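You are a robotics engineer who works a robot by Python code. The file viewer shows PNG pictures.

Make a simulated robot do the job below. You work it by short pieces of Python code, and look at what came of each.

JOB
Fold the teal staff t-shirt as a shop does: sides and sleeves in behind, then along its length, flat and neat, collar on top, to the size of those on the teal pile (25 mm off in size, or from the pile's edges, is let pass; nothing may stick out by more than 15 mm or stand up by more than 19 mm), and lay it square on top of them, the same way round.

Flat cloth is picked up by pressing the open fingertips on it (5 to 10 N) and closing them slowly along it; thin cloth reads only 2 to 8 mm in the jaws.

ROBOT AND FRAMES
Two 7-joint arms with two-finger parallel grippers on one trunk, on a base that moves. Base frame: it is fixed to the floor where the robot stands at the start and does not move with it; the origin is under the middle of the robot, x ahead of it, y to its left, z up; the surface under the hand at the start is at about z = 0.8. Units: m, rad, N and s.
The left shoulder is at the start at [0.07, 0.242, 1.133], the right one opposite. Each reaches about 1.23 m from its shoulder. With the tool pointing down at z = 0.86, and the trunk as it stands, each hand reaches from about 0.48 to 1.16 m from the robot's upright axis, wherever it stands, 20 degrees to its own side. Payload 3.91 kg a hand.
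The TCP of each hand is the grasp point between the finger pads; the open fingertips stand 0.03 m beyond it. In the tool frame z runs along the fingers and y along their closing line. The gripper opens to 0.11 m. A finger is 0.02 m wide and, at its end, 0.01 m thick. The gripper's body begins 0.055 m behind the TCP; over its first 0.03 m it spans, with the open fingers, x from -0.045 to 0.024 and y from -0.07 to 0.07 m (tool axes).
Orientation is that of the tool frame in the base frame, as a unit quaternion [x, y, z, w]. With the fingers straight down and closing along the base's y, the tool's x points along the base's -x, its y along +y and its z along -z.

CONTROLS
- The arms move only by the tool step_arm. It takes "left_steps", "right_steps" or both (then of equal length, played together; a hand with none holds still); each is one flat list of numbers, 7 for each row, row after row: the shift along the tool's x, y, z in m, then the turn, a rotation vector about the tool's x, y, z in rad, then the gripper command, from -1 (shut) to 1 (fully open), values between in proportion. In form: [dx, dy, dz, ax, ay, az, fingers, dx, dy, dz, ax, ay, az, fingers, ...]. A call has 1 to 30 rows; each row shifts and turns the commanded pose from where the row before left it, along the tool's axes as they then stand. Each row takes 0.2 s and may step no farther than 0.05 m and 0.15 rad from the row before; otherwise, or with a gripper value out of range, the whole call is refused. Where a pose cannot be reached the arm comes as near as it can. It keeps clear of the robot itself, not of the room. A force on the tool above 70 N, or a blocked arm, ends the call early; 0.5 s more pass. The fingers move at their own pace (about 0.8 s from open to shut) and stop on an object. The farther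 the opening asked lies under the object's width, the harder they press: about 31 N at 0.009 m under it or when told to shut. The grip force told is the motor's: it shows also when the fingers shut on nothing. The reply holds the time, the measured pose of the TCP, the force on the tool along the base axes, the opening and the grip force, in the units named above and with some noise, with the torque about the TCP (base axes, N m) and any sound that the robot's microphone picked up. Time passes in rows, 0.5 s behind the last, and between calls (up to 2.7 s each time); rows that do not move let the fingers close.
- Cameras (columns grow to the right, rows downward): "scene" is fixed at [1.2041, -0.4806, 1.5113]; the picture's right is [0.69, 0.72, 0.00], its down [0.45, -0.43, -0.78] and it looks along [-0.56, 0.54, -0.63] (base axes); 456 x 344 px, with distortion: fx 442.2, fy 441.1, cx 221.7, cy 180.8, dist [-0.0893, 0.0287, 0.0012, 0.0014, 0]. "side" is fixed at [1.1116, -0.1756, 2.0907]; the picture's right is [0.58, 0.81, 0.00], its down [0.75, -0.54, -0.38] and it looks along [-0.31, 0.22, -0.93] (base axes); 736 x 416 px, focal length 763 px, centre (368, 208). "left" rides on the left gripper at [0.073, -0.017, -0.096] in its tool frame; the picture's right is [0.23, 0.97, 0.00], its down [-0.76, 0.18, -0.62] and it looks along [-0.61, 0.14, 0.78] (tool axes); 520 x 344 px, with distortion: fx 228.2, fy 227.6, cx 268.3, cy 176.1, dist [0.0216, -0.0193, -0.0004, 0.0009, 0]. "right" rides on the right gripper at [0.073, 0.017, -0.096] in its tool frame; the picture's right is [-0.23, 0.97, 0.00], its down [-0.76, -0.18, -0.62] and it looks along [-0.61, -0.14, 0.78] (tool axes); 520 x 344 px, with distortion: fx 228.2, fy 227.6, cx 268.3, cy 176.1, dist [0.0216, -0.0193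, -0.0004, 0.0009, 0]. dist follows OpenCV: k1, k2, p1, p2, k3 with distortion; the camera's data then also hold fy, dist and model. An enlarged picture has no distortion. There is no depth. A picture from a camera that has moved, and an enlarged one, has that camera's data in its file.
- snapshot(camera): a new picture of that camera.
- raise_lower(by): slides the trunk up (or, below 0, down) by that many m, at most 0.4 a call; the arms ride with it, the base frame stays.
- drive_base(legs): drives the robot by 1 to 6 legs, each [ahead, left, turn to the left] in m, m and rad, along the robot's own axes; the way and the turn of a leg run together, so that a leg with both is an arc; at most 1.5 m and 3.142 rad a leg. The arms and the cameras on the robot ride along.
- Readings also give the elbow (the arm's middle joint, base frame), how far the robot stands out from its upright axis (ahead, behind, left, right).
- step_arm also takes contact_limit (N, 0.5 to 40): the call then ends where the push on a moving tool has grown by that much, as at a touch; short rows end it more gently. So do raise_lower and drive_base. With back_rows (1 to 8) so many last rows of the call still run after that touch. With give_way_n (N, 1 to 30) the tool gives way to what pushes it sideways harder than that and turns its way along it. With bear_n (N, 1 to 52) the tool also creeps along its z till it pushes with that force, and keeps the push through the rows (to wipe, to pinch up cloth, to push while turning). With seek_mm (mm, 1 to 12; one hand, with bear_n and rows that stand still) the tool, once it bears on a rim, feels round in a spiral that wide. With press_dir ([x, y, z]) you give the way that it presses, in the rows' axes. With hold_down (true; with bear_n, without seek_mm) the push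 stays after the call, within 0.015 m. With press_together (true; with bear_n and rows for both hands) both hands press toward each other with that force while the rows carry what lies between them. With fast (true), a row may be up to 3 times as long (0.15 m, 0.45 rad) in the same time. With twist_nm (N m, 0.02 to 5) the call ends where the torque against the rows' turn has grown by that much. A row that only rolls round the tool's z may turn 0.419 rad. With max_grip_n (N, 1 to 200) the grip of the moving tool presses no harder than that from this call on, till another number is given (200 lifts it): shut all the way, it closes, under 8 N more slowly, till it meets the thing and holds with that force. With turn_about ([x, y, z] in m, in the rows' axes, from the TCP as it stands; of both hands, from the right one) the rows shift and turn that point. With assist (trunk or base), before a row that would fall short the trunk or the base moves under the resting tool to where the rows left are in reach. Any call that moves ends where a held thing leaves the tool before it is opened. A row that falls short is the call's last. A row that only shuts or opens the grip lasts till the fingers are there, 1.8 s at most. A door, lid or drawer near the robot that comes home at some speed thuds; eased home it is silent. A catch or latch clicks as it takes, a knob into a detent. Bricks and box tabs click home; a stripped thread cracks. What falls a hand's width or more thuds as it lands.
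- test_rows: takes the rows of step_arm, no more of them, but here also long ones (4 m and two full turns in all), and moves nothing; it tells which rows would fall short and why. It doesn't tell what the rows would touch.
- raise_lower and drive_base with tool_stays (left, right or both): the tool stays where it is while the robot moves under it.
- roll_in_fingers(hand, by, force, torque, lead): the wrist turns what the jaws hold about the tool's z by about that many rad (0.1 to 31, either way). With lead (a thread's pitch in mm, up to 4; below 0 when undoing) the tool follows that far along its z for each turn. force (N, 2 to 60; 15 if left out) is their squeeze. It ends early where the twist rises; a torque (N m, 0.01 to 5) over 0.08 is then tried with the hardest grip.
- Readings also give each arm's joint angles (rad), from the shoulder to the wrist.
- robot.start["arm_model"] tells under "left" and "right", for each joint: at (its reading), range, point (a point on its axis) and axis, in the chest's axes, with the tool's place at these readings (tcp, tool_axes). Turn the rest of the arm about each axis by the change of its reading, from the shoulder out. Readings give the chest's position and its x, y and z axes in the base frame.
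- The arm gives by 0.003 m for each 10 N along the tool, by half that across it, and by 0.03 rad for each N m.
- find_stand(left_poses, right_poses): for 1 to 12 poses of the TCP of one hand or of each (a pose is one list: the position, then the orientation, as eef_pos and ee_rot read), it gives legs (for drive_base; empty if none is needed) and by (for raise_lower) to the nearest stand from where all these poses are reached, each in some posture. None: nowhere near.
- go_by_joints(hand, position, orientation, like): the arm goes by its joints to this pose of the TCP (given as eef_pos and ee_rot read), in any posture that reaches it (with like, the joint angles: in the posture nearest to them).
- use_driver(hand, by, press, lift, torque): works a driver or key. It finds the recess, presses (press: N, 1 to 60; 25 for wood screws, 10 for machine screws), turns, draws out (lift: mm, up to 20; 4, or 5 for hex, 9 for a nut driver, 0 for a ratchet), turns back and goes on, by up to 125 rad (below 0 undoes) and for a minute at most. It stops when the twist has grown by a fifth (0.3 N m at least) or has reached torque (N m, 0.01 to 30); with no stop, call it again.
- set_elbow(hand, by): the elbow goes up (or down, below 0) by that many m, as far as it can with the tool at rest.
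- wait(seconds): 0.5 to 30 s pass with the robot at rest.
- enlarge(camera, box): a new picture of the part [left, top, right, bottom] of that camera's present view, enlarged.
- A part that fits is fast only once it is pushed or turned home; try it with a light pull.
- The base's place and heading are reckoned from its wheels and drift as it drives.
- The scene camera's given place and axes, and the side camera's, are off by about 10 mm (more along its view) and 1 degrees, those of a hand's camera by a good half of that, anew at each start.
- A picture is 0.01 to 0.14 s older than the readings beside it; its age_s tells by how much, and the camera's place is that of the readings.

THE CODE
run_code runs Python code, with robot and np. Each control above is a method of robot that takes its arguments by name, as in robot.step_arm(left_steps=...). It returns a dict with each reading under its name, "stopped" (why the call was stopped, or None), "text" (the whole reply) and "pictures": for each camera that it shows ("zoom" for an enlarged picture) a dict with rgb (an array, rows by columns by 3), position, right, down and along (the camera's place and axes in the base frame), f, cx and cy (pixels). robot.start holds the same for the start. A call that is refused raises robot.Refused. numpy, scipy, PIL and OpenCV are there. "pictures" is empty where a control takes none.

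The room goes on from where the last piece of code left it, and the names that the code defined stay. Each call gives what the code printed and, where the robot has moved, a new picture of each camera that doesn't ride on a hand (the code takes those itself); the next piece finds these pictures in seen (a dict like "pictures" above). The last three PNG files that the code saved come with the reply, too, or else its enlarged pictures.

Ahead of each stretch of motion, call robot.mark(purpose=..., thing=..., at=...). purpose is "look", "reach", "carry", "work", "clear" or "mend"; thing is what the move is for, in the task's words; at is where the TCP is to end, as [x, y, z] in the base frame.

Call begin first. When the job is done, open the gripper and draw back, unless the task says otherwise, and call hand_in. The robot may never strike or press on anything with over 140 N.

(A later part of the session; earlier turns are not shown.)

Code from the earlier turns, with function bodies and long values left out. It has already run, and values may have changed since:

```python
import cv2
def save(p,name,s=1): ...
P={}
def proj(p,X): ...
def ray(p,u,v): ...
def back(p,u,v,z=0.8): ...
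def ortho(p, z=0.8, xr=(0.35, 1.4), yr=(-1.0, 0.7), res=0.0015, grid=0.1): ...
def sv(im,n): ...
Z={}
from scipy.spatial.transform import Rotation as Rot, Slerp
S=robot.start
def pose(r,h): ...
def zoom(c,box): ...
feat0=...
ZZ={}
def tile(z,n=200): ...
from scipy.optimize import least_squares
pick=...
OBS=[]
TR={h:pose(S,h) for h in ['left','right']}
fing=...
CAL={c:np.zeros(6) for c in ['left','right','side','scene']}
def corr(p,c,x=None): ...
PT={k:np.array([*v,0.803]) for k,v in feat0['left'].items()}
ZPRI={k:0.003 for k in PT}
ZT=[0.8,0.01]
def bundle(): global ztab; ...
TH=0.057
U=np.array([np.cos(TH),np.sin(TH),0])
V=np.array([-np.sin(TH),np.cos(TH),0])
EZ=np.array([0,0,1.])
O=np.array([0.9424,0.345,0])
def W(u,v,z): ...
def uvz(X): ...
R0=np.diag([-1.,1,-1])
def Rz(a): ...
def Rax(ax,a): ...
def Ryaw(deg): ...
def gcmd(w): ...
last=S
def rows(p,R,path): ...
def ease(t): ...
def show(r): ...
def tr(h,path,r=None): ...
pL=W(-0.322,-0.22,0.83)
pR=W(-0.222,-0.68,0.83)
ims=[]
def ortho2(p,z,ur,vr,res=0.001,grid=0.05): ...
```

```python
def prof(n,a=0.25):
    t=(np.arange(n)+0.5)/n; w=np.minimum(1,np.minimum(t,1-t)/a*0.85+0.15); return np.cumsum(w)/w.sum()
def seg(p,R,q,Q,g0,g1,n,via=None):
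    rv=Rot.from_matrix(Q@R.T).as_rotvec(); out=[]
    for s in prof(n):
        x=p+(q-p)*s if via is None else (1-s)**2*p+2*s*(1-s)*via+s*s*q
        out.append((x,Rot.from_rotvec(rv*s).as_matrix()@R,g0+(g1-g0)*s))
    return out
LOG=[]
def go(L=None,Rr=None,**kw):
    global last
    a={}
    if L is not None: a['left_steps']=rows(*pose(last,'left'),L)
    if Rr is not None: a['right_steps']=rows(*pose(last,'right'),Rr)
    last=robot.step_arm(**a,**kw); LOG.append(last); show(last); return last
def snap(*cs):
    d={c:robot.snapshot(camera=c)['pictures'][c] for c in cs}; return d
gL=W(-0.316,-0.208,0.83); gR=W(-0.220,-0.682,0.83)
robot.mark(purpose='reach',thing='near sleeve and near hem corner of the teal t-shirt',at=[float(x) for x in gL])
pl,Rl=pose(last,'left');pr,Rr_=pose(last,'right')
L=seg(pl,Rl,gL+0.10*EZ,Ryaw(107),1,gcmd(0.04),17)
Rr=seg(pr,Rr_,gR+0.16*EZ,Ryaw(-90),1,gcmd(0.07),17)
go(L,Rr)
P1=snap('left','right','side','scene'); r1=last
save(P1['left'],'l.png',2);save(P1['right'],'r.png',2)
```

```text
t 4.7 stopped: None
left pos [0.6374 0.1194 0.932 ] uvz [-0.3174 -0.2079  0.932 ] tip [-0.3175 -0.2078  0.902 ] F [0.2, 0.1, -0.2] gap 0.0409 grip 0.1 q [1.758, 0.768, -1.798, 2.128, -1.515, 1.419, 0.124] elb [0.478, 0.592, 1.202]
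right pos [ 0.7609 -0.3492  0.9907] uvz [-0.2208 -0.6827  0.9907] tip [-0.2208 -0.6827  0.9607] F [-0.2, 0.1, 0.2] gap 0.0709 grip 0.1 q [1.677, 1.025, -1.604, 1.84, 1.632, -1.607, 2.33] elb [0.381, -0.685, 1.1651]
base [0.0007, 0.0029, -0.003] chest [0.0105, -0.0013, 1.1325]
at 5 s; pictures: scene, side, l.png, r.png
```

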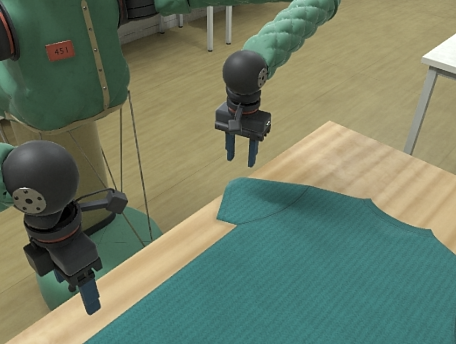

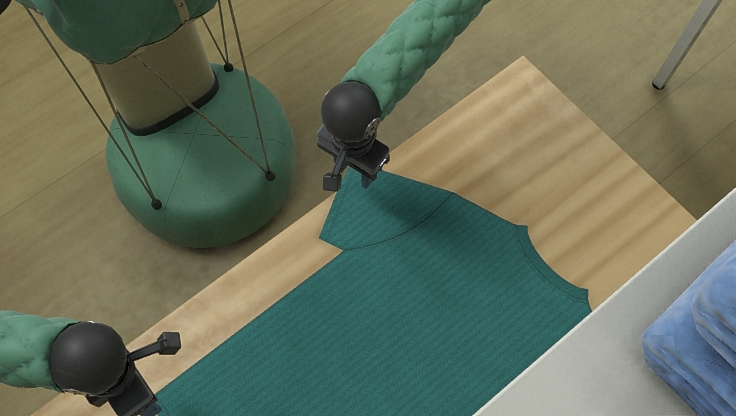

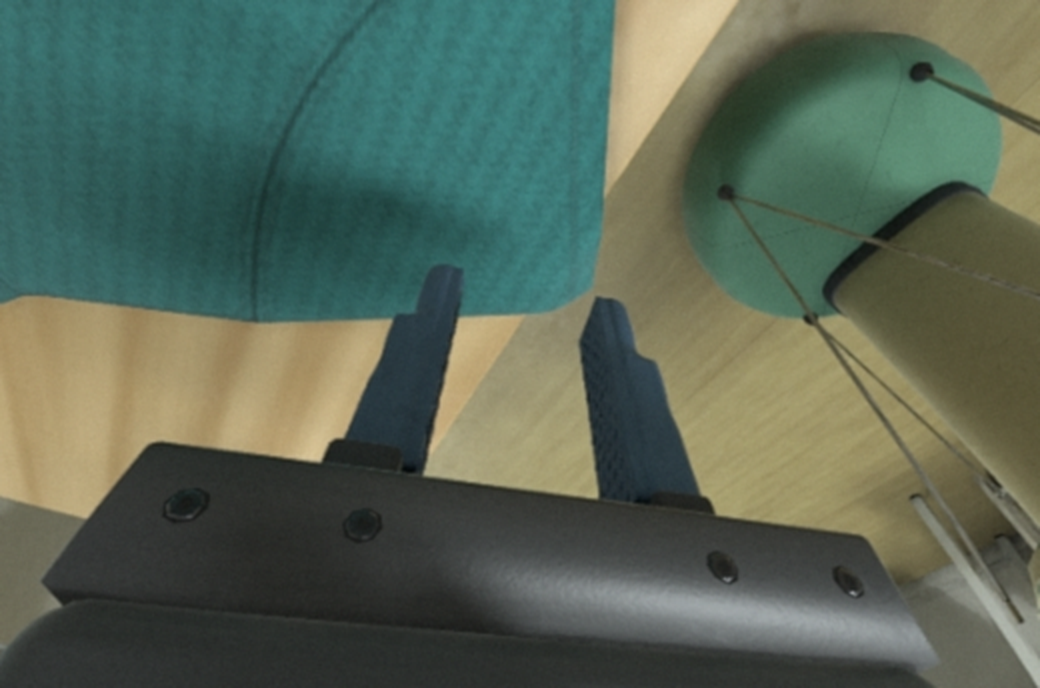

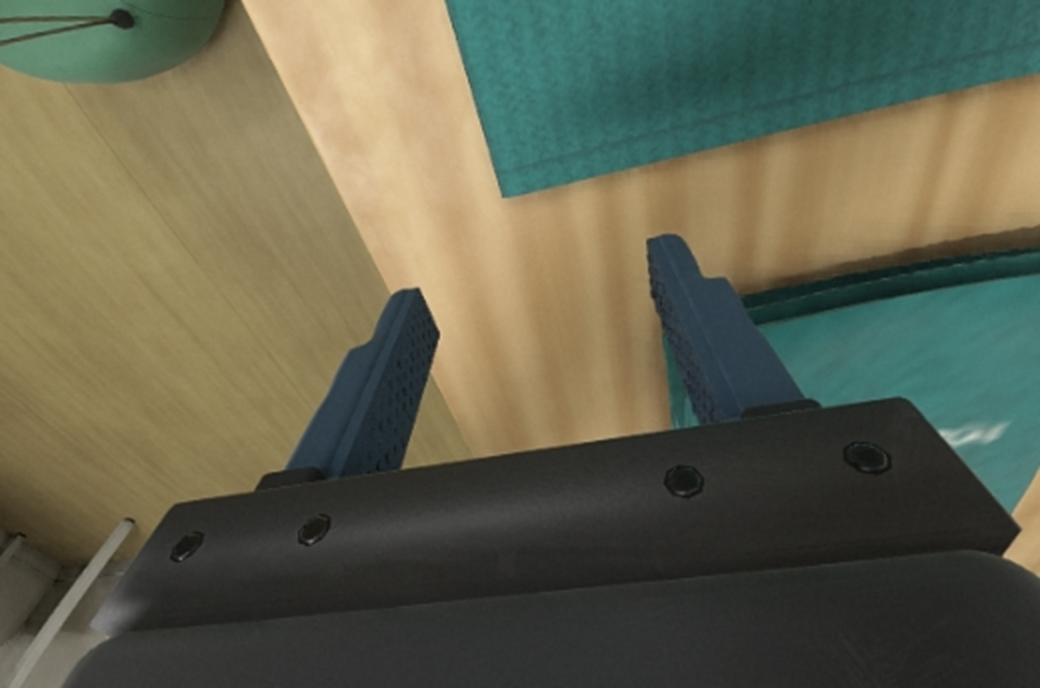

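```python
Z['pile1']=zoom('right',[300,100,520,280])
a=[]
for z in (0.82,0.835,0.85):
    i0=ortho2(corr(Z['pile'],'right'),z,(-0.2,0.2),(-1.05,-0.75),0.001); i1=ortho2(corr(Z['pile1'],'right'),z,(-0.2,0.2),(-1.05,-0.75),0.001)
    a.append(np.vstack([i0,i1]))
sv(np.hstack(a),'a.png')
sv(np.hstack([ortho2(corr(P1['right'],'right'),0.80,(-0.4,0.2),(-1.0,-0.55),0.001),ortho2(corr(P['right'],'right'),0.80,(-0.4,0.2),(-1.0,-0.55),0.001)]),'b.png')
sv(np.hstack([ortho2(corr(P1['left'],'left'),0.80,(-0.42,-0.02),(-0.35,0.05),0.0007),ortho2(corr(P['left'],'left'),0.80,(-0.42,-0.02),(-0.35,0.05),0.0007)]),'c.png')
```

```text
at 5 s; pictures: a.png, b.png, c.png
```

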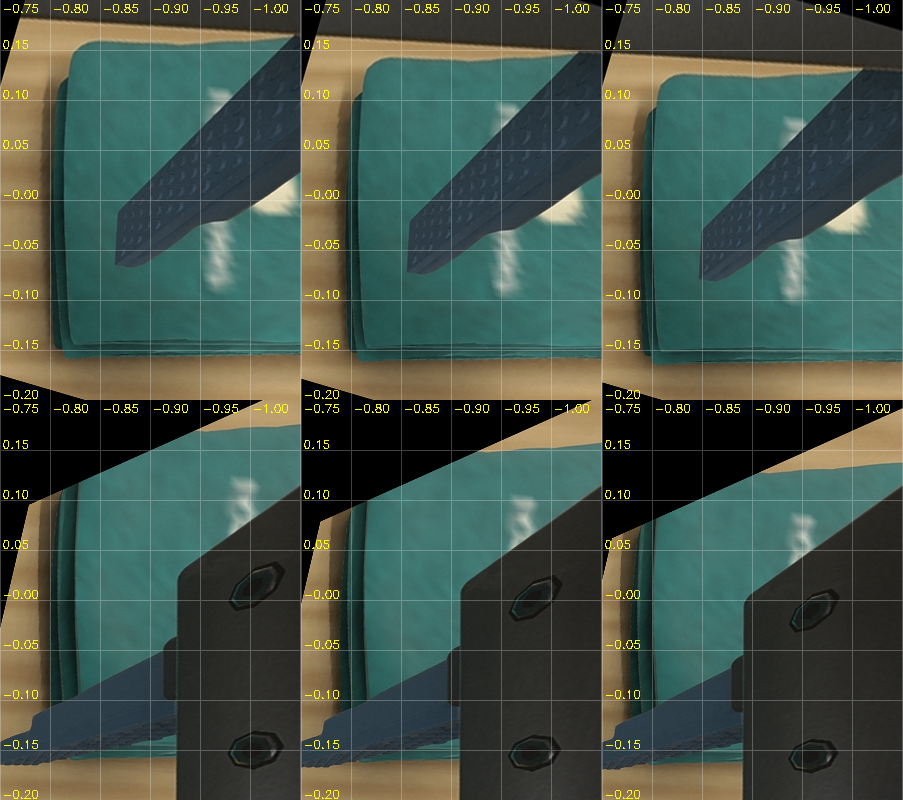

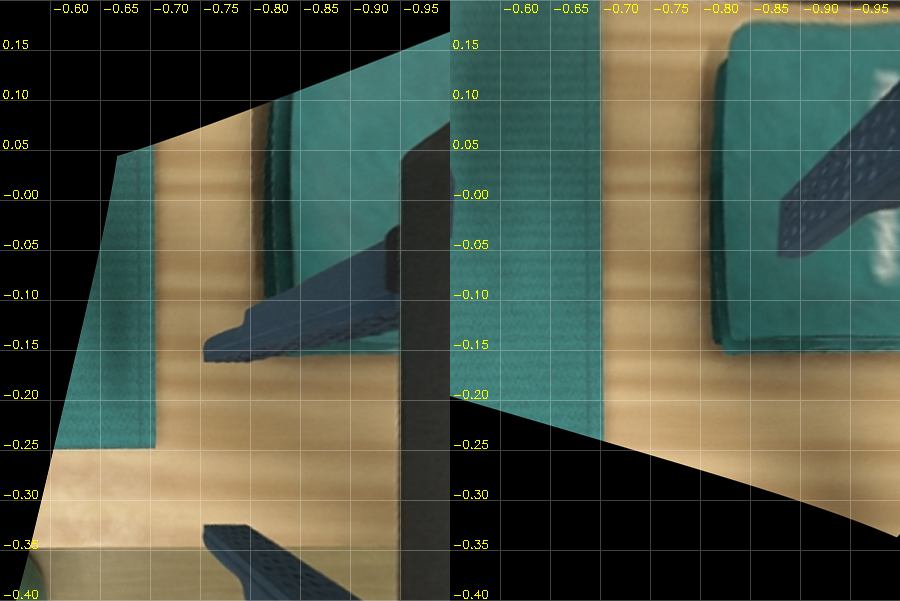

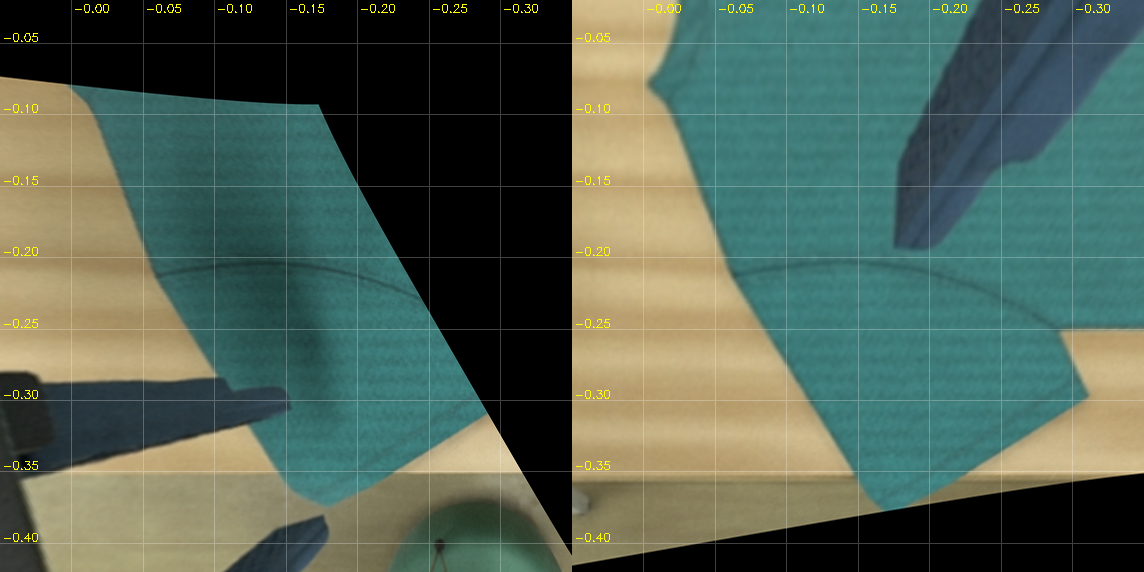

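```python
gL=W(-0.3155,-0.208,0.837); gR=W(-0.2180,-0.684,0.837)
pl,Rl=pose(last,'left');pr,Rr_=pose(last,'right')
g=gcmd(0.04)
go(seg(pl,Rl,gL,Ryaw(107),g,g,8),seg(pr,Rr_,gR,Ryaw(-90),gcmd(0.06),g,8))
def still(h,n,g): p,R=pose(last,h); return [(p,R,g)]*n
go(still('left',5,g),still('right',5,g),bear_n=7)
print(last['text'])
P2=snap('left','right')
save(P2['left'],'l.png',2);save(P2['right'],'r.png',2)
```

```text
t 6.8 stopped: None
left pos [0.6397 0.1198 0.8362] uvz [-0.315  -0.2076  0.8362] tip [-0.315  -0.2076  0.8062] F [0.3, -0.2, 0.3] gap 0.0409 grip 0.1 q [1.644, 0.752, -1.871, 2.103, -1.663, 1.323, 0.14] elb [0.489, 0.586, 1.156]
right pos [ 0.7633 -0.3503  0.8379] uvz [-0.2184 -0.684   0.8379] tip [-0.2185 -0.684   0.8079] F [-0.2, -0.1, 0.3] gap 0.0409 grip 0.1 q [1.511, 1.011, -1.681, 1.815, 1.496, -1.421, 2.327] elb [0.388, -0.681, 1.113]
base [0.0007, 0.0029, -0.003] chest [0.0109, -0.0015, 1.135]
t 8.7 stopped: None
left pos [0.64   0.1194 0.8329] uvz [-0.3148 -0.208   0.8329] tip [-0.3148 -0.208   0.8029] F [-0.3, 0.7, 6.5] gap 0.0399 grip 0.0 q [1.639, 0.747, -1.873, 2.096, -1.665, 1.323, 0.136] elb [0.49, 0.584, 1.153]
right pos [ 0.7643 -0.3498  0.8325] uvz [-0.2174 -0.6835  0.8325] tip [-0.2173 -0.6836  0.8025] F [-0.2, -0.1, 7.2] gap 0.0378 grip 0.0 q [1.501, 1.007, -1.681, 1.81, 1.482, -1.412, 2.328] elb [0.389, -0.68, 1.11]
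base [0.0007, 0.0029, -0.003] chest [0.0095, -0.001, 1.135]
time_s: 8.7
left_eef_pos: [0.64, 0.1194, 0.8329]
left_ee_rot: [0.82, -0.572, 0.0, 0.0]
left_force: [-0.3, 0.7, 6.5]
left_mean force: [-0.09, 0.62, 4.95]
left_ft_torque: [0.02, 0.08, -0.01]
left_finger_gap: 0.0399
left_grasp_force: 0.0
left_joint angles: [1.639, 0.747, -1.873, 2.096, -1.665, 1.323, 0.136]
left_elbow: [0.49, 0.584, 1.153]
right_eef_pos: [0.7643, -0.3498, 0.8325]
right_ee_rot: [0.687, 0.727, 0.0, 0.002]
right_force: [-0.2, -0.1, 7.2]
right_mean force: [-0.48, -0.35, 5.15]
right_ft_torque: [-0.02, -0.14, 0.0]
right_finger_gap: 0.0378
right_grasp_force: 0.0
right_joint angles: [1.501, 1.007, -1.681, 1.81, 1.482, -1.412, 2.328]
right_elbow: [0.389, -0.68, 1.11]
left joints allow a turn about the tool's z of: [3.142, -2.793]
right joints allow a turn about the tool's z of: [0.698, -5.236]
trunk travel left (down, up): [-0.578, 0.362]
robot x, y, heading: [0.0007, 0.0029, -0.003]
stands out: [0.82, 0.27, 0.67, 0.77]
chest position: [0.0095, -0.001, 1.135]
chest axes: [[1.0, -0.0001, -0.0084], [0.0001, 1.0, 0.0009], [0.0084, -0.0009, 1.0]]
at 9 s; pictures: scene, side, l.png, r.png
```

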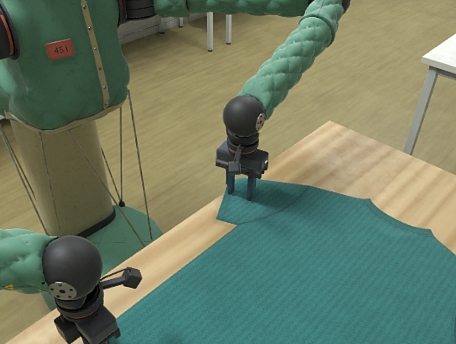

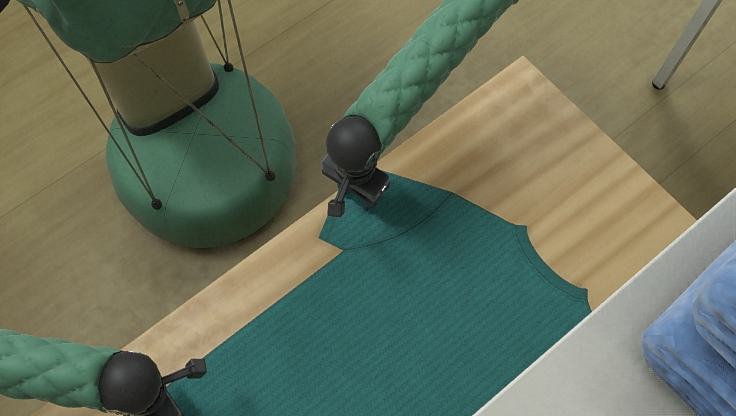

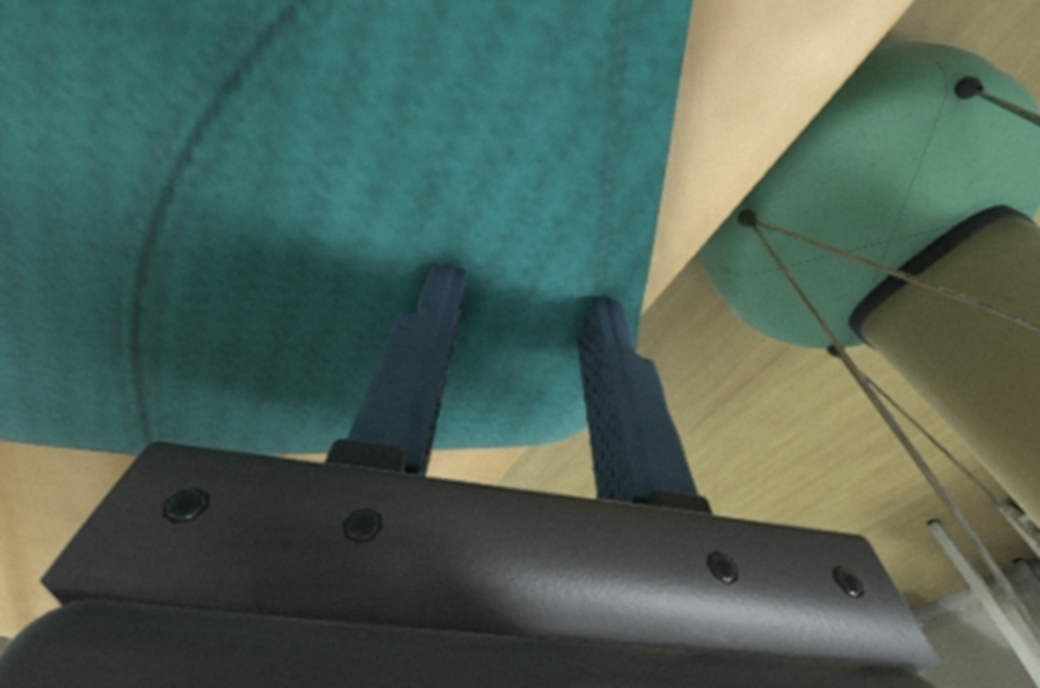

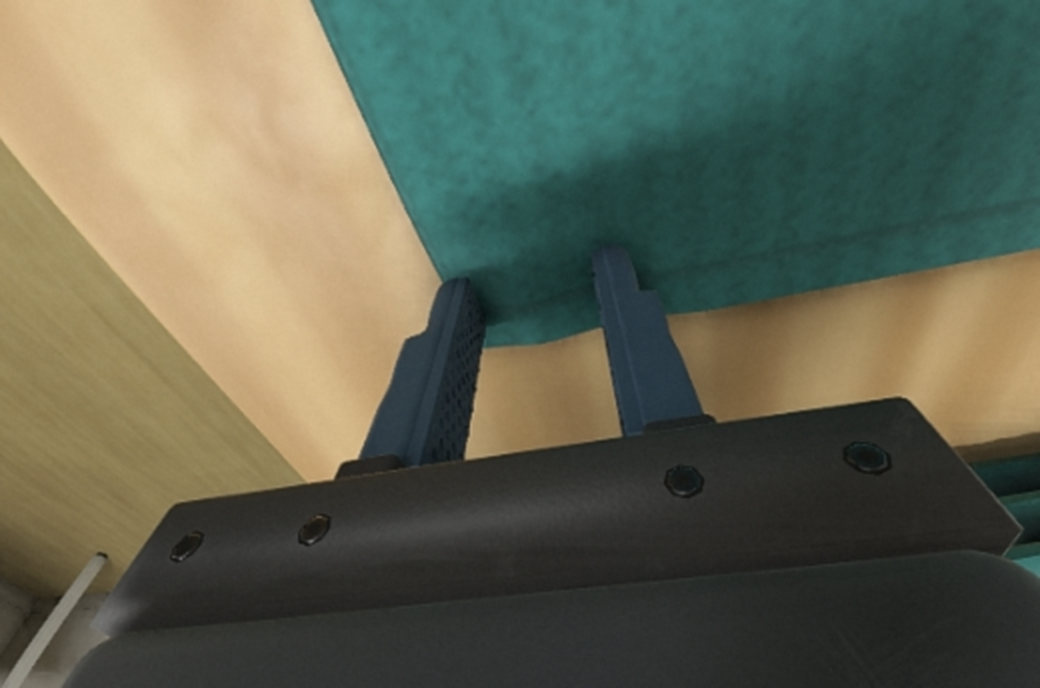

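```python
def pinch(h,inward,w0,n=8,shift=None):
    p,R=pose(last,h); d=R[:,1]*np.sign(R[:,1]@inward); out=[]
    sh=(w0-0.004)/2 if shift is None else shift
    for i in range(1,n+1):
        w=w0*(1-i/n); out.append((p+d*sh*min(1,i/(n-1)),R,gcmd(w)))
    out.append(out[-1]); out.append(out[-1])
    return out
robot.mark(purpose='work',thing='pinch up the near side of the teal t-shirt',at=[float(x) for x in W(-0.297,-0.202,0.833)])
go(pinch('left',U,0.04),pinch('right',U,0.038),bear_n=7)
P3=snap('left','right')
zl=zoom('left',[170,80,370,212]);zr=zoom('right',[170,80,370,212])
sv(np.hstack([zl['rgb'],zr['rgb']]),'a.png')
```

```text
t 15.7 stopped: None
left pos [0.657  0.1254 0.8329] uvz [-0.2974 -0.203   0.8329] tip [-0.2974 -0.2029  0.8029] F [-1.2, 1.1, 8.2] gap 0.0033 grip 30.7 q [1.634, 0.749, -1.864, 2.061, -1.658, 1.328, 0.103] elb [0.49, 0.585, 1.151]
right pos [ 0.7803 -0.3487  0.8327] uvz [-0.2014 -0.6833  0.8327] tip [-0.2014 -0.6835  0.8027] F [-1.1, -0.5, 6.3] gap 0.0065 grip 4.6 q [1.497, 0.983, -1.672, 1.77, 1.487, -1.417, 2.309] elb [0.399, -0.672, 1.108]
base [0.0007, 0.0029, -0.003] chest [0.0094, -0.0011, 1.135]
at 16 s; pictures: scene, side, a.png
```

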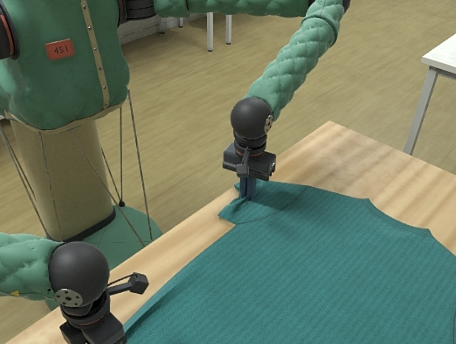

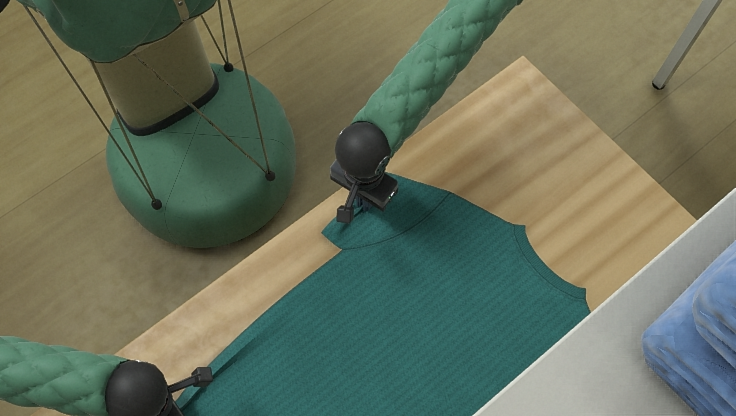

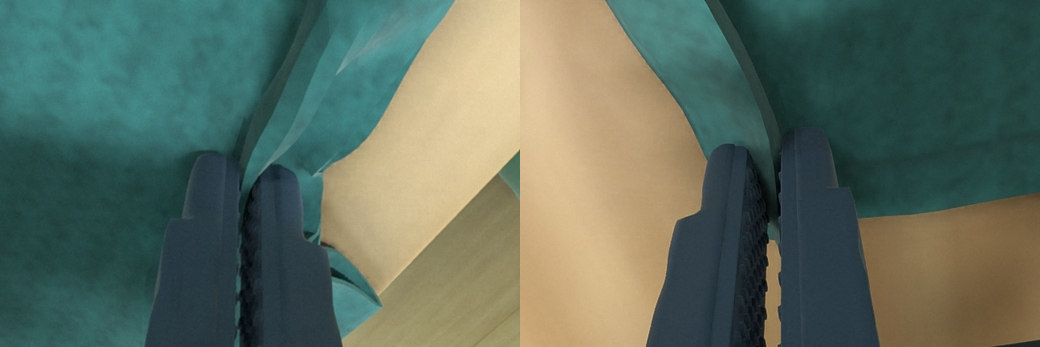

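```python
def tip(h): p,R=pose(last,h); return p+0.03*R[:,2]
def foldpath(h,uf,yaw0,yaw1,tilt,zend,delta,n,k=0.92,dv=0.0):
    t0=uvz(tip(h)); sg=np.sign(uf-t0[0]); s=abs(uf-t0[0]); out=[]
    for a in prof(n):
        th=np.pi*a; c=(1-np.cos(th))/2
        u=t0[0]+sg*(2*s-delta)*c; z=t0[2]+(zend-t0[2])*c+k*s*np.sin(th)
        R=Ryaw(yaw0+(yaw1-yaw0)*c); ax=R[:,0]*np.sign(R[:,0]@V)*sg
        R=Rax(ax,np.radians(tilt)*ease(a))@R
        out.append((W(u,t0[1]+dv*c,z)-0.03*R[:,2],R,-1))
    return out
L=still('left',1,-1)+foldpath('left',-0.1375,107,73,36,0.822,0.008,22)
Rr=still('right',1,-1)+foldpath('right',-0.1375,-90,-90,45,0.820,0.006,22,k=1.0)
print(robot.test_rows(left_steps=rows(*pose(last,'left'),L),right_steps=rows(*pose(last,'right'),Rr))['text'])
robot.mark(purpose='work',thing='fold the near side and sleeve of the teal t-shirt in',at=[float(x) for x in L[-1][0]])
go(L,Rr)
P4=snap('left','right','side','scene')
save(P4['left'],'l.png',2);save(P4['right'],'r.png',2)
sv(np.vstack([ortho2(corr(P4[c],c),0.808,(-0.3,0.2),(-0.8,0.1),0.001) for c in ['side','scene']]),'a.png')
```

```text
every row is in reach
t 20.5 stopped: None
left pos [0.9861 0.1393 0.8442] uvz [ 0.0319 -0.2079  0.8442] tip [ 0.015  -0.2029  0.8199] F [-0.3, 0.6, -0.5] gap 0.0032 grip 31.2 q [1.531, 0.103, -1.904, 0.499, -1.199, 1.984, -1.424] elb [0.611, 0.263, 1.099]
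right pos [ 0.9231 -0.3409  0.8382] uvz [-0.0583 -0.6837  0.8382] tip [-0.0794 -0.6836  0.8169] F [-0.1, 0.6, 0.9] gap 0.004 grip 31.0 q [1.62, 0.421, -2.121, 0.794, 2.168, -1.983, 1.81] elb [0.577, -0.435, 1.139]
base [0.0007, 0.0029, -0.003] chest [0.0154, -0.0019, 1.1323]
at 21 s; pictures: scene, side, l.png, r.png, a.png
```

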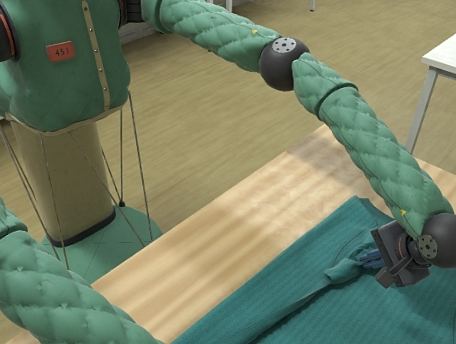

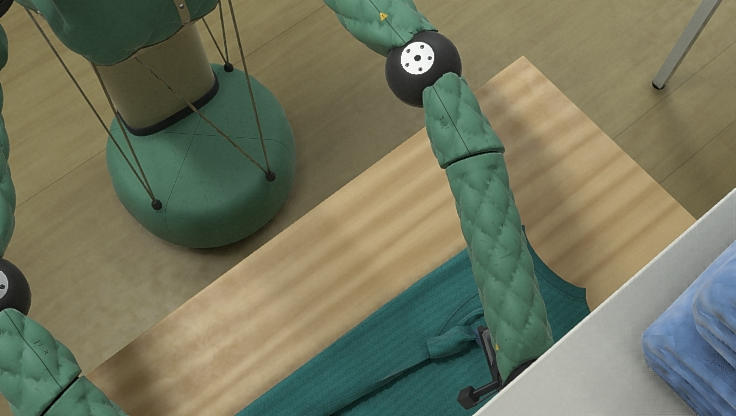

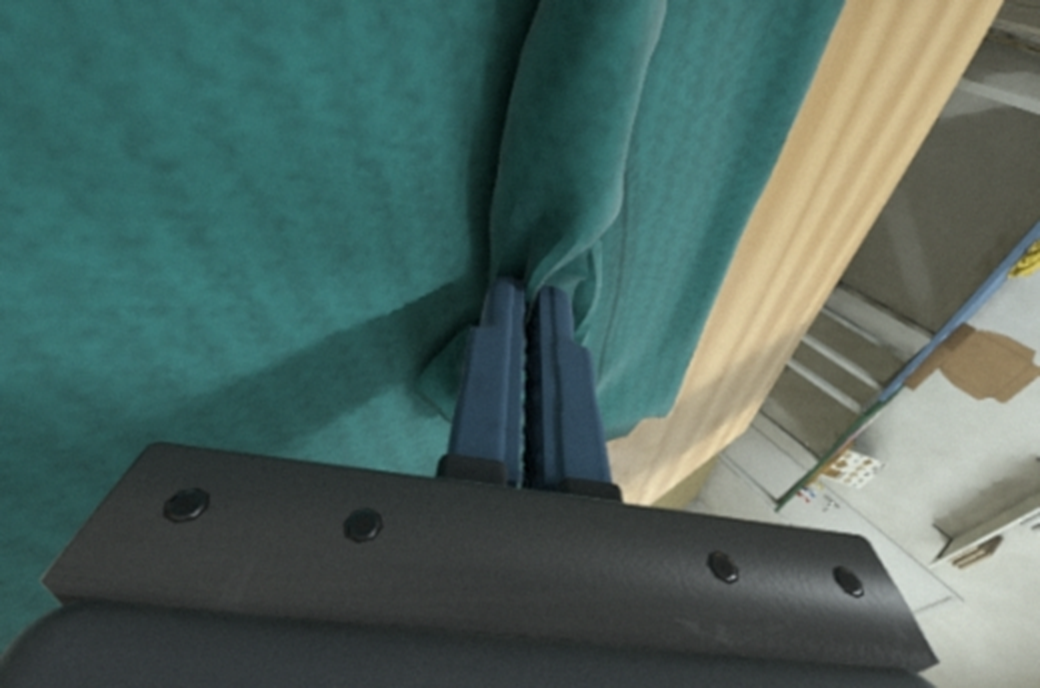

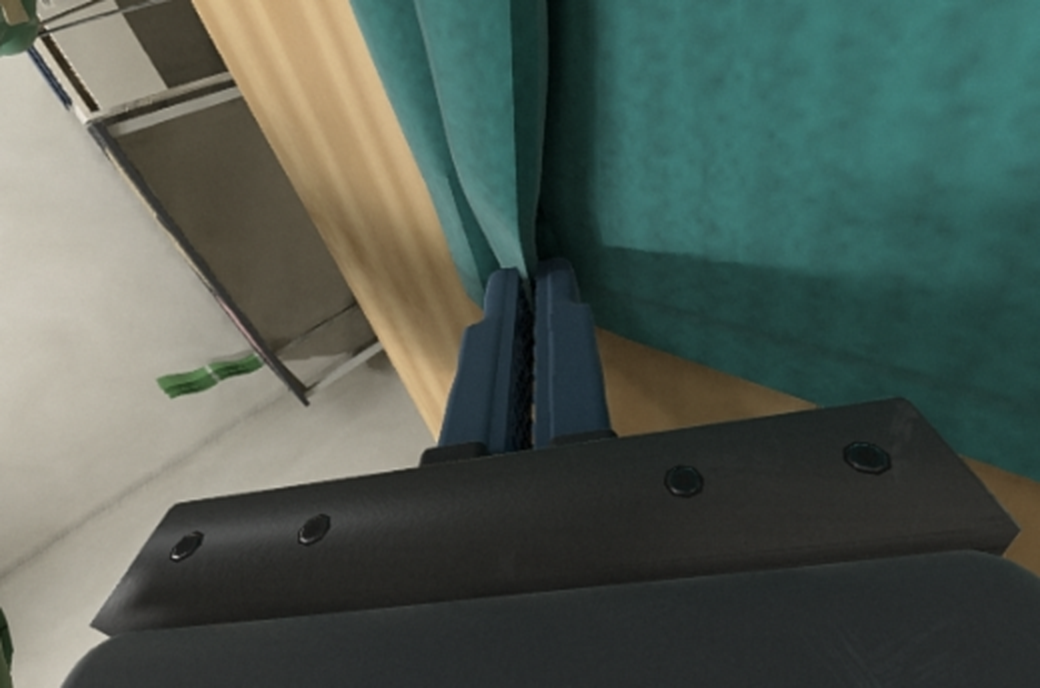

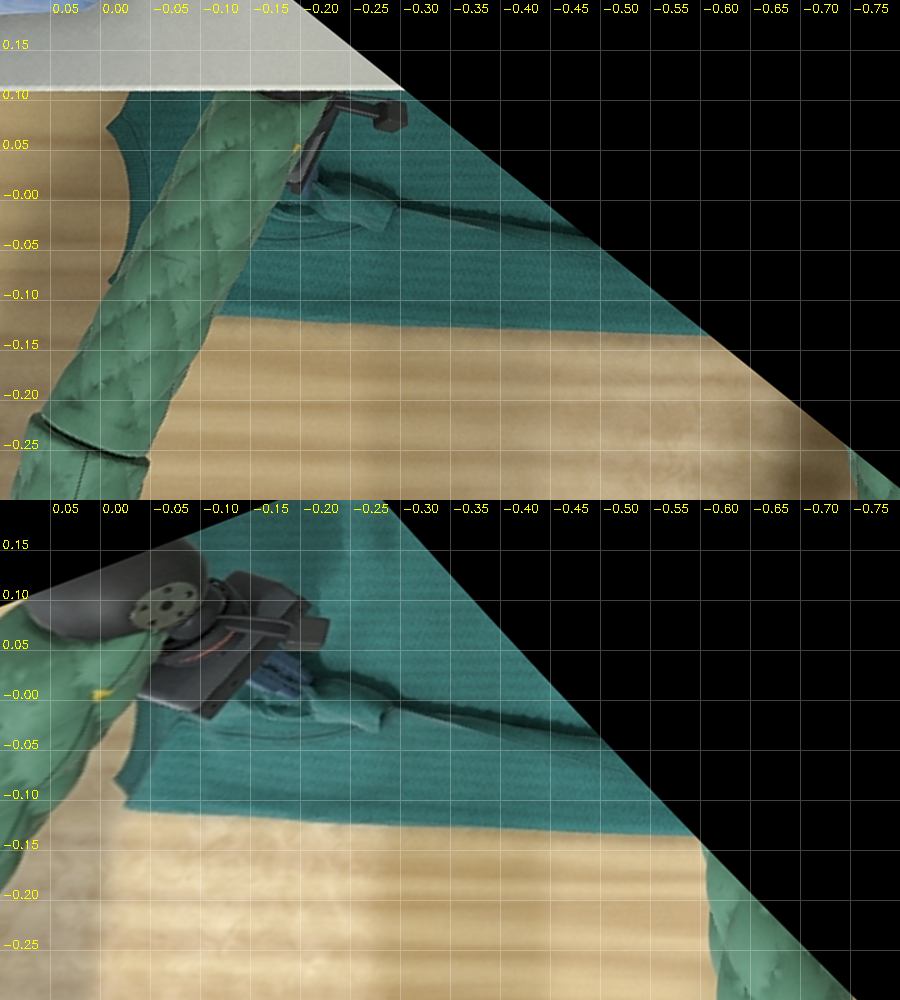

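```python
z1=zoom('scene',[290,190,440,303]);z2=zoom('left',[160,40,380,240]);z3=zoom('right',[160,40,380,240])
save(z1,'a.png',2);sv(np.hstack([z2['rgb'],z3['rgb']]),'b.png')
sv(np.hstack([ortho2(corr(P4['left'],'left'),0.808,(-0.2,0.15),(-0.35,0.05),0.0007),ortho2(corr(P4['right'],'right'),0.808,(-0.2,0.15),(-0.85,-0.45),0.0007)]),'c.png')
```

```text
at 21 s; pictures: a.png, b.png, c.png
```

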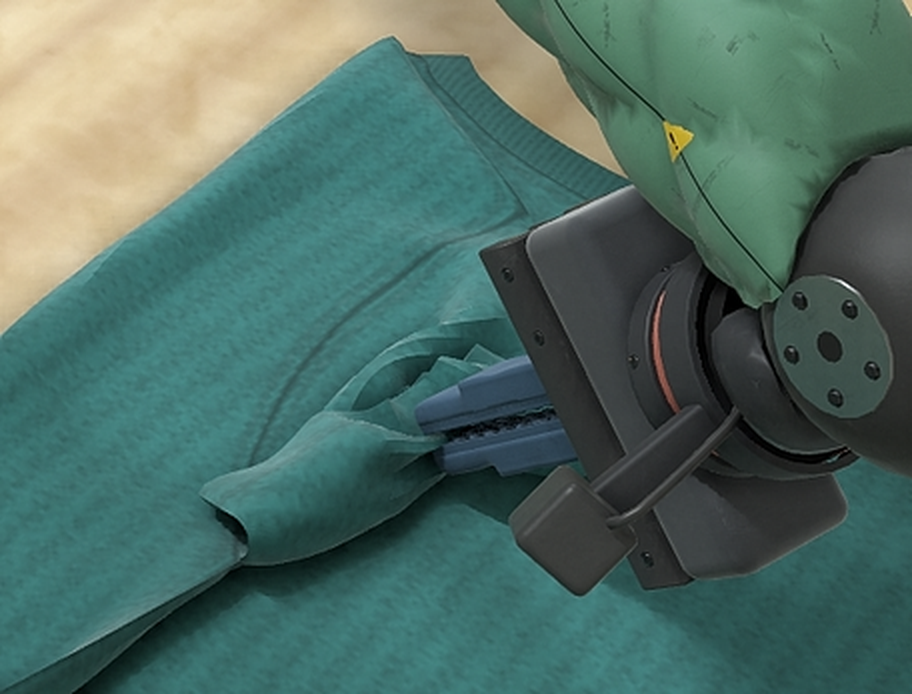

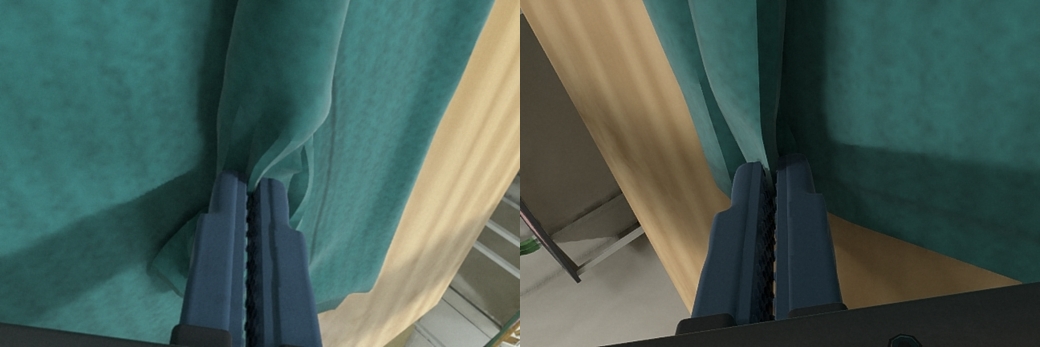

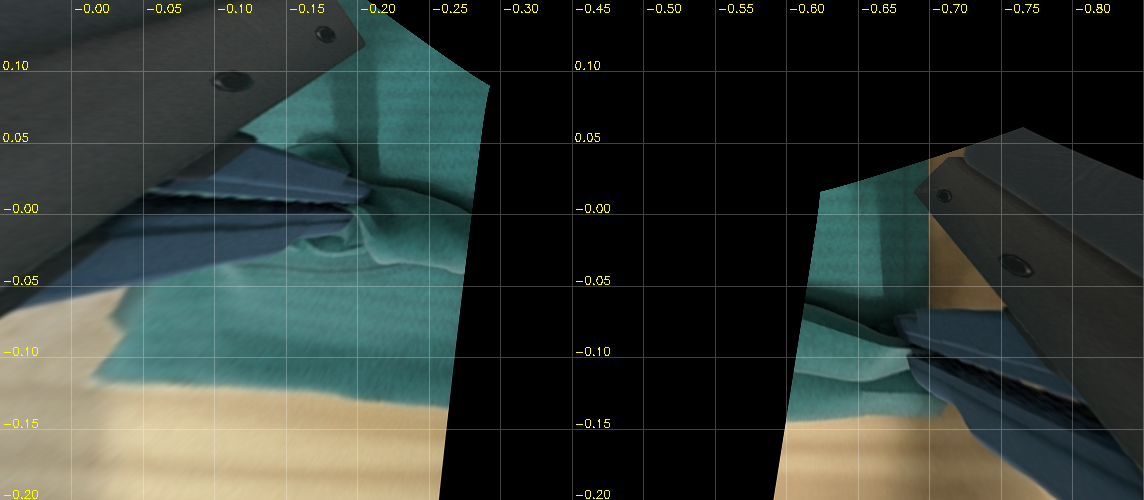

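```python
from scipy.interpolate import CubicSpline, PchipInterpolator
def Rt(yaw,tilt):
    R=Ryaw(yaw); ax=R[:,0]*np.sign(R[:,0]@V); return Rax(ax,np.radians(tilt))@R
def keypath(keys,ns,g=-1,Rf=Rt):
    # keys: rows of (u,v,z of the fingertips, yaw, tilt); ns: row numbers at which they are passed
    f=PchipInterpolator([-1]+list(ns)+[ns[-1]+1],np.array([keys[0]]+list(keys)+[keys[-1]],float)); out=[]
    for i in range(1,ns[-1]+1):
        k=f(i); R=Rf(*k[3:]); out.append((W(*k[:3])-0.03*R[:,2],R,g))
    return out
tl=uvz(tip('left'));trr=uvz(tip('right'))
ns=[0,4,8,12,15,18]
L=keypath([(*tl,73,36),(-0.06,-0.203,0.895,78,28),(-0.165,-0.203,0.925,86,18),(-0.10,-0.203,0.885,80,26),(-0.05,-0.203,0.848,75,32),(-0.012,-0.203,0.828,73,35)],ns)
Rr=keypath([(*trr,-90,45),(-0.10,-0.6836,0.845,-90,38),(-0.14,-0.6836,0.858,-90,28),(-0.115,-0.6836,0.845,-90,35),(-0.098,-0.6836,0.832,-90,41),(-0.086,-0.6836,0.823,-90,45)],ns)
print(robot.test_rows(left_steps=rows(*pose(last,'left'),L),right_steps=rows(*pose(last,'right'),Rr))['text'])
robot.mark(purpose='mend',thing='re-lay the near side fold of the teal t-shirt',at=[float(x) for x in L[-1][0]])
go(L,Rr)
P5=snap('left','right','side','scene')
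save(zoom('scene',[270,180,440,308]),'l.png',2)
sv(np.vstack([ortho2(corr(P5[c],c),0.808,(-0.3,0.2),(-0.8,0.1),0.001) for c in ['side','scene']]),'a.png')
```

```text
every row is in reach
t 24.8 stopped: None
left pos [0.9579 0.137  0.8534] uvz [ 0.0036 -0.2085  0.8534] tip [-0.0126 -0.2035  0.8287] F [-1.0, 1.1, -0.2] gap 0.0032 grip 30.8 q [1.574, 0.213, -1.899, 0.756, -1.169, 1.922, -1.281] elb [0.606, 0.322, 1.124]
right pos [ 0.917  -0.3408  0.8439] uvz [-0.0644 -0.6832  0.8439] tip [-0.0857 -0.6831  0.8228] F [-0.3, 1.0, 0.4] gap 0.004 grip 30.6 q [1.628, 0.435, -2.119, 0.82, 2.173, -1.99, 1.827] elb [0.574, -0.441, 1.143]
base [0.0007, 0.0029, -0.003] chest [0.0146, -0.0015, 1.1324]
at 25 s; pictures: scene, side, l.png, a.png
```

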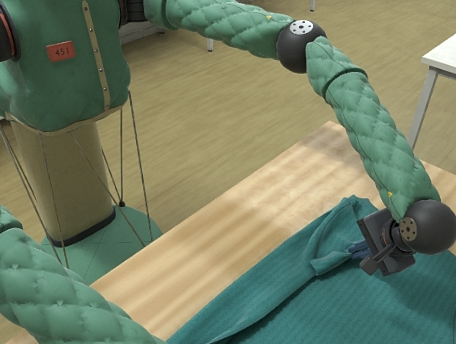

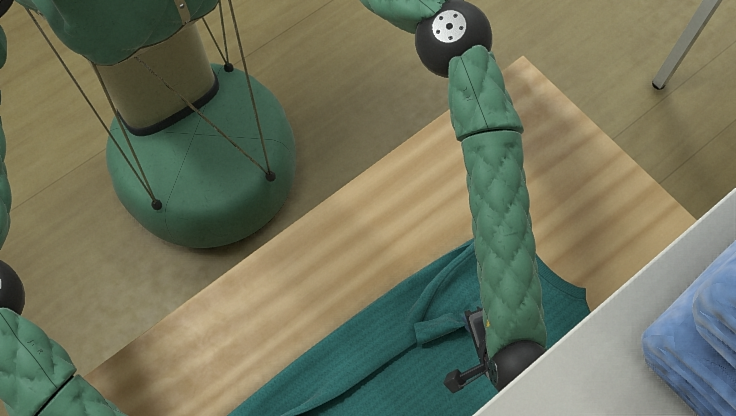

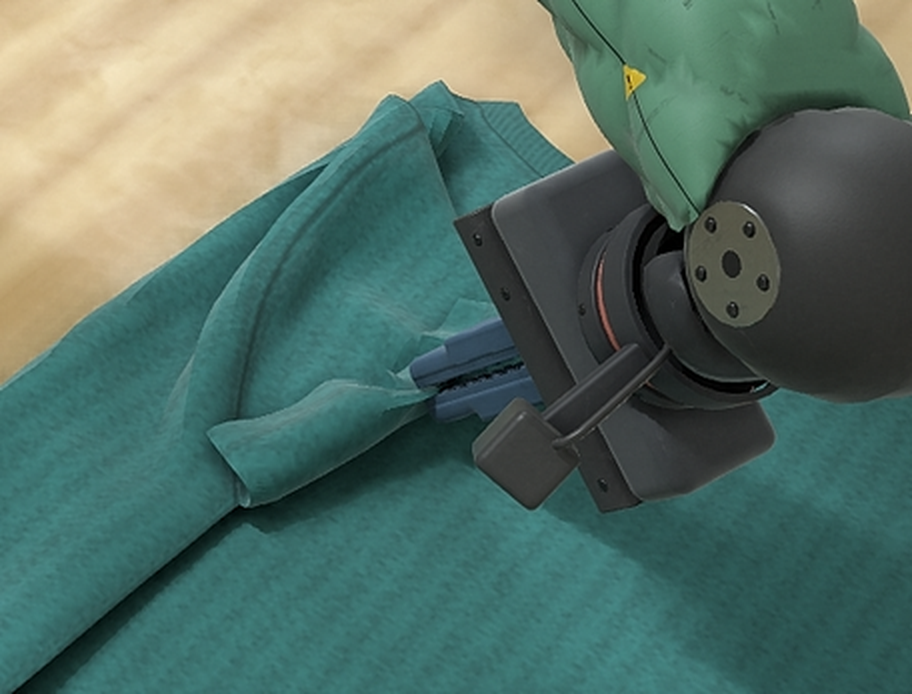

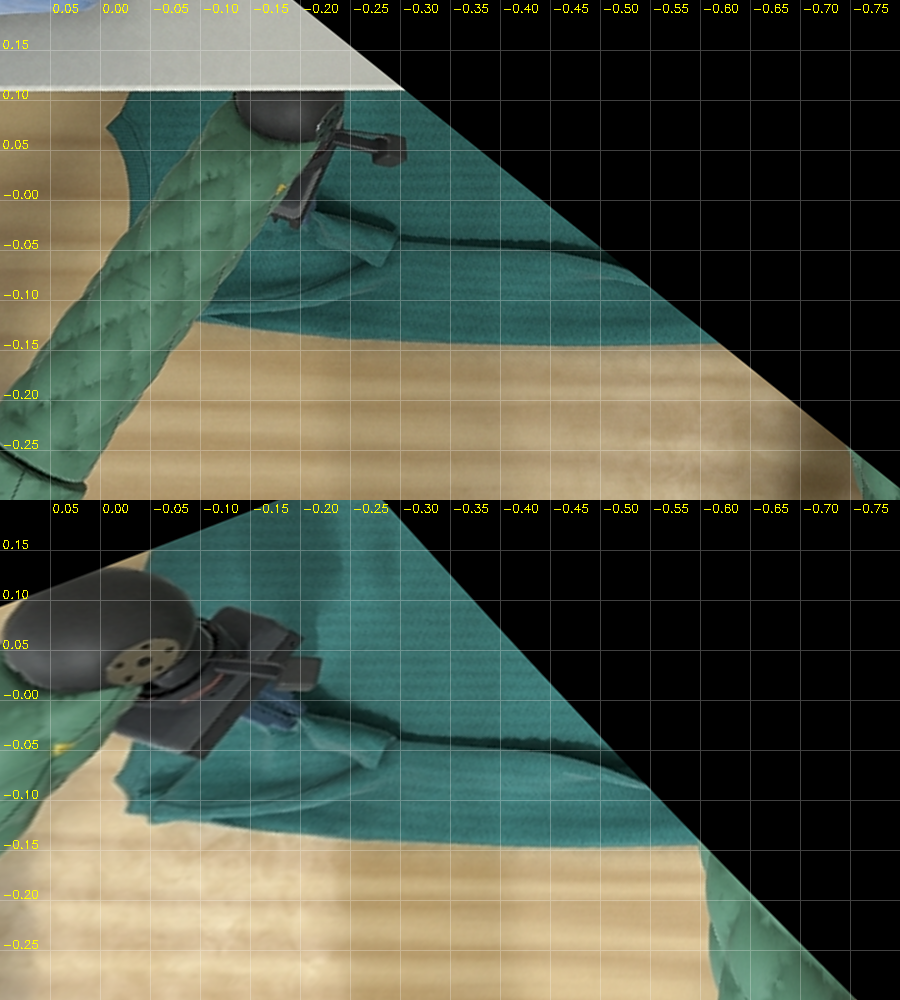

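```python
tl=uvz(tip('left'));trr=uvz(tip('right'))
ns=[0,4,7,10,14]
L=keypath([(*tl,73,35),(-0.035,-0.203,0.915,78,28),(-0.125,-0.203,0.962,88,18),(-0.205,-0.203,0.948,97,9),(-0.262,-0.203,0.900,103,3)],ns)
Rr=keypath([(*trr,-90,45),(-0.097,-0.6836,0.850,-90,36),(-0.133,-0.6836,0.868,-90,24),(-0.165,-0.6836,0.862,-90,13),(-0.186,-0.6836,0.843,-90,5)],ns)
robot.mark(purpose='mend',thing='draw the pleat out of the near shoulder of the teal t-shirt',at=[float(x) for x in L[-1][0]])
go(L,Rr)
P6=snap('left','right','side','scene')
save(zoom('scene',[230,140,430,290]),'l.png',2)
sv(np.vstack([ortho2(corr(P6[c],c),0.804,(-0.35,0.15),(-0.8,0.1),0.001) for c in ['side','scene']]),'a.png')
```

```text
t 28.2 stopped: None
left pos [0.6939 0.1292 0.9295] uvz [-0.2604 -0.2013  0.9295] tip [-0.262  -0.2017  0.8995] F [0.2, 0.1, -0.1] gap 0.0032 grip 30.6 q [1.854, 0.724, -1.93, 1.984, -1.395, 1.333, -0.091] elb [0.485, 0.575, 1.239]
right pos [ 0.7983 -0.3495  0.8738] uvz [-0.1834 -0.6852  0.8738] tip [-0.1862 -0.6852  0.8439] F [0.1, -0.1, 0.4] gap 0.0039 grip 30.6 q [1.89, 0.873, -2.138, 1.695, 1.792, -1.304, 2.225] elb [0.429, -0.637, 1.23]
base [0.0007, 0.0029, -0.003] chest [0.0115, -0.001, 1.1316]
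at 28 s; pictures: scene, side, l.png, a.png
```

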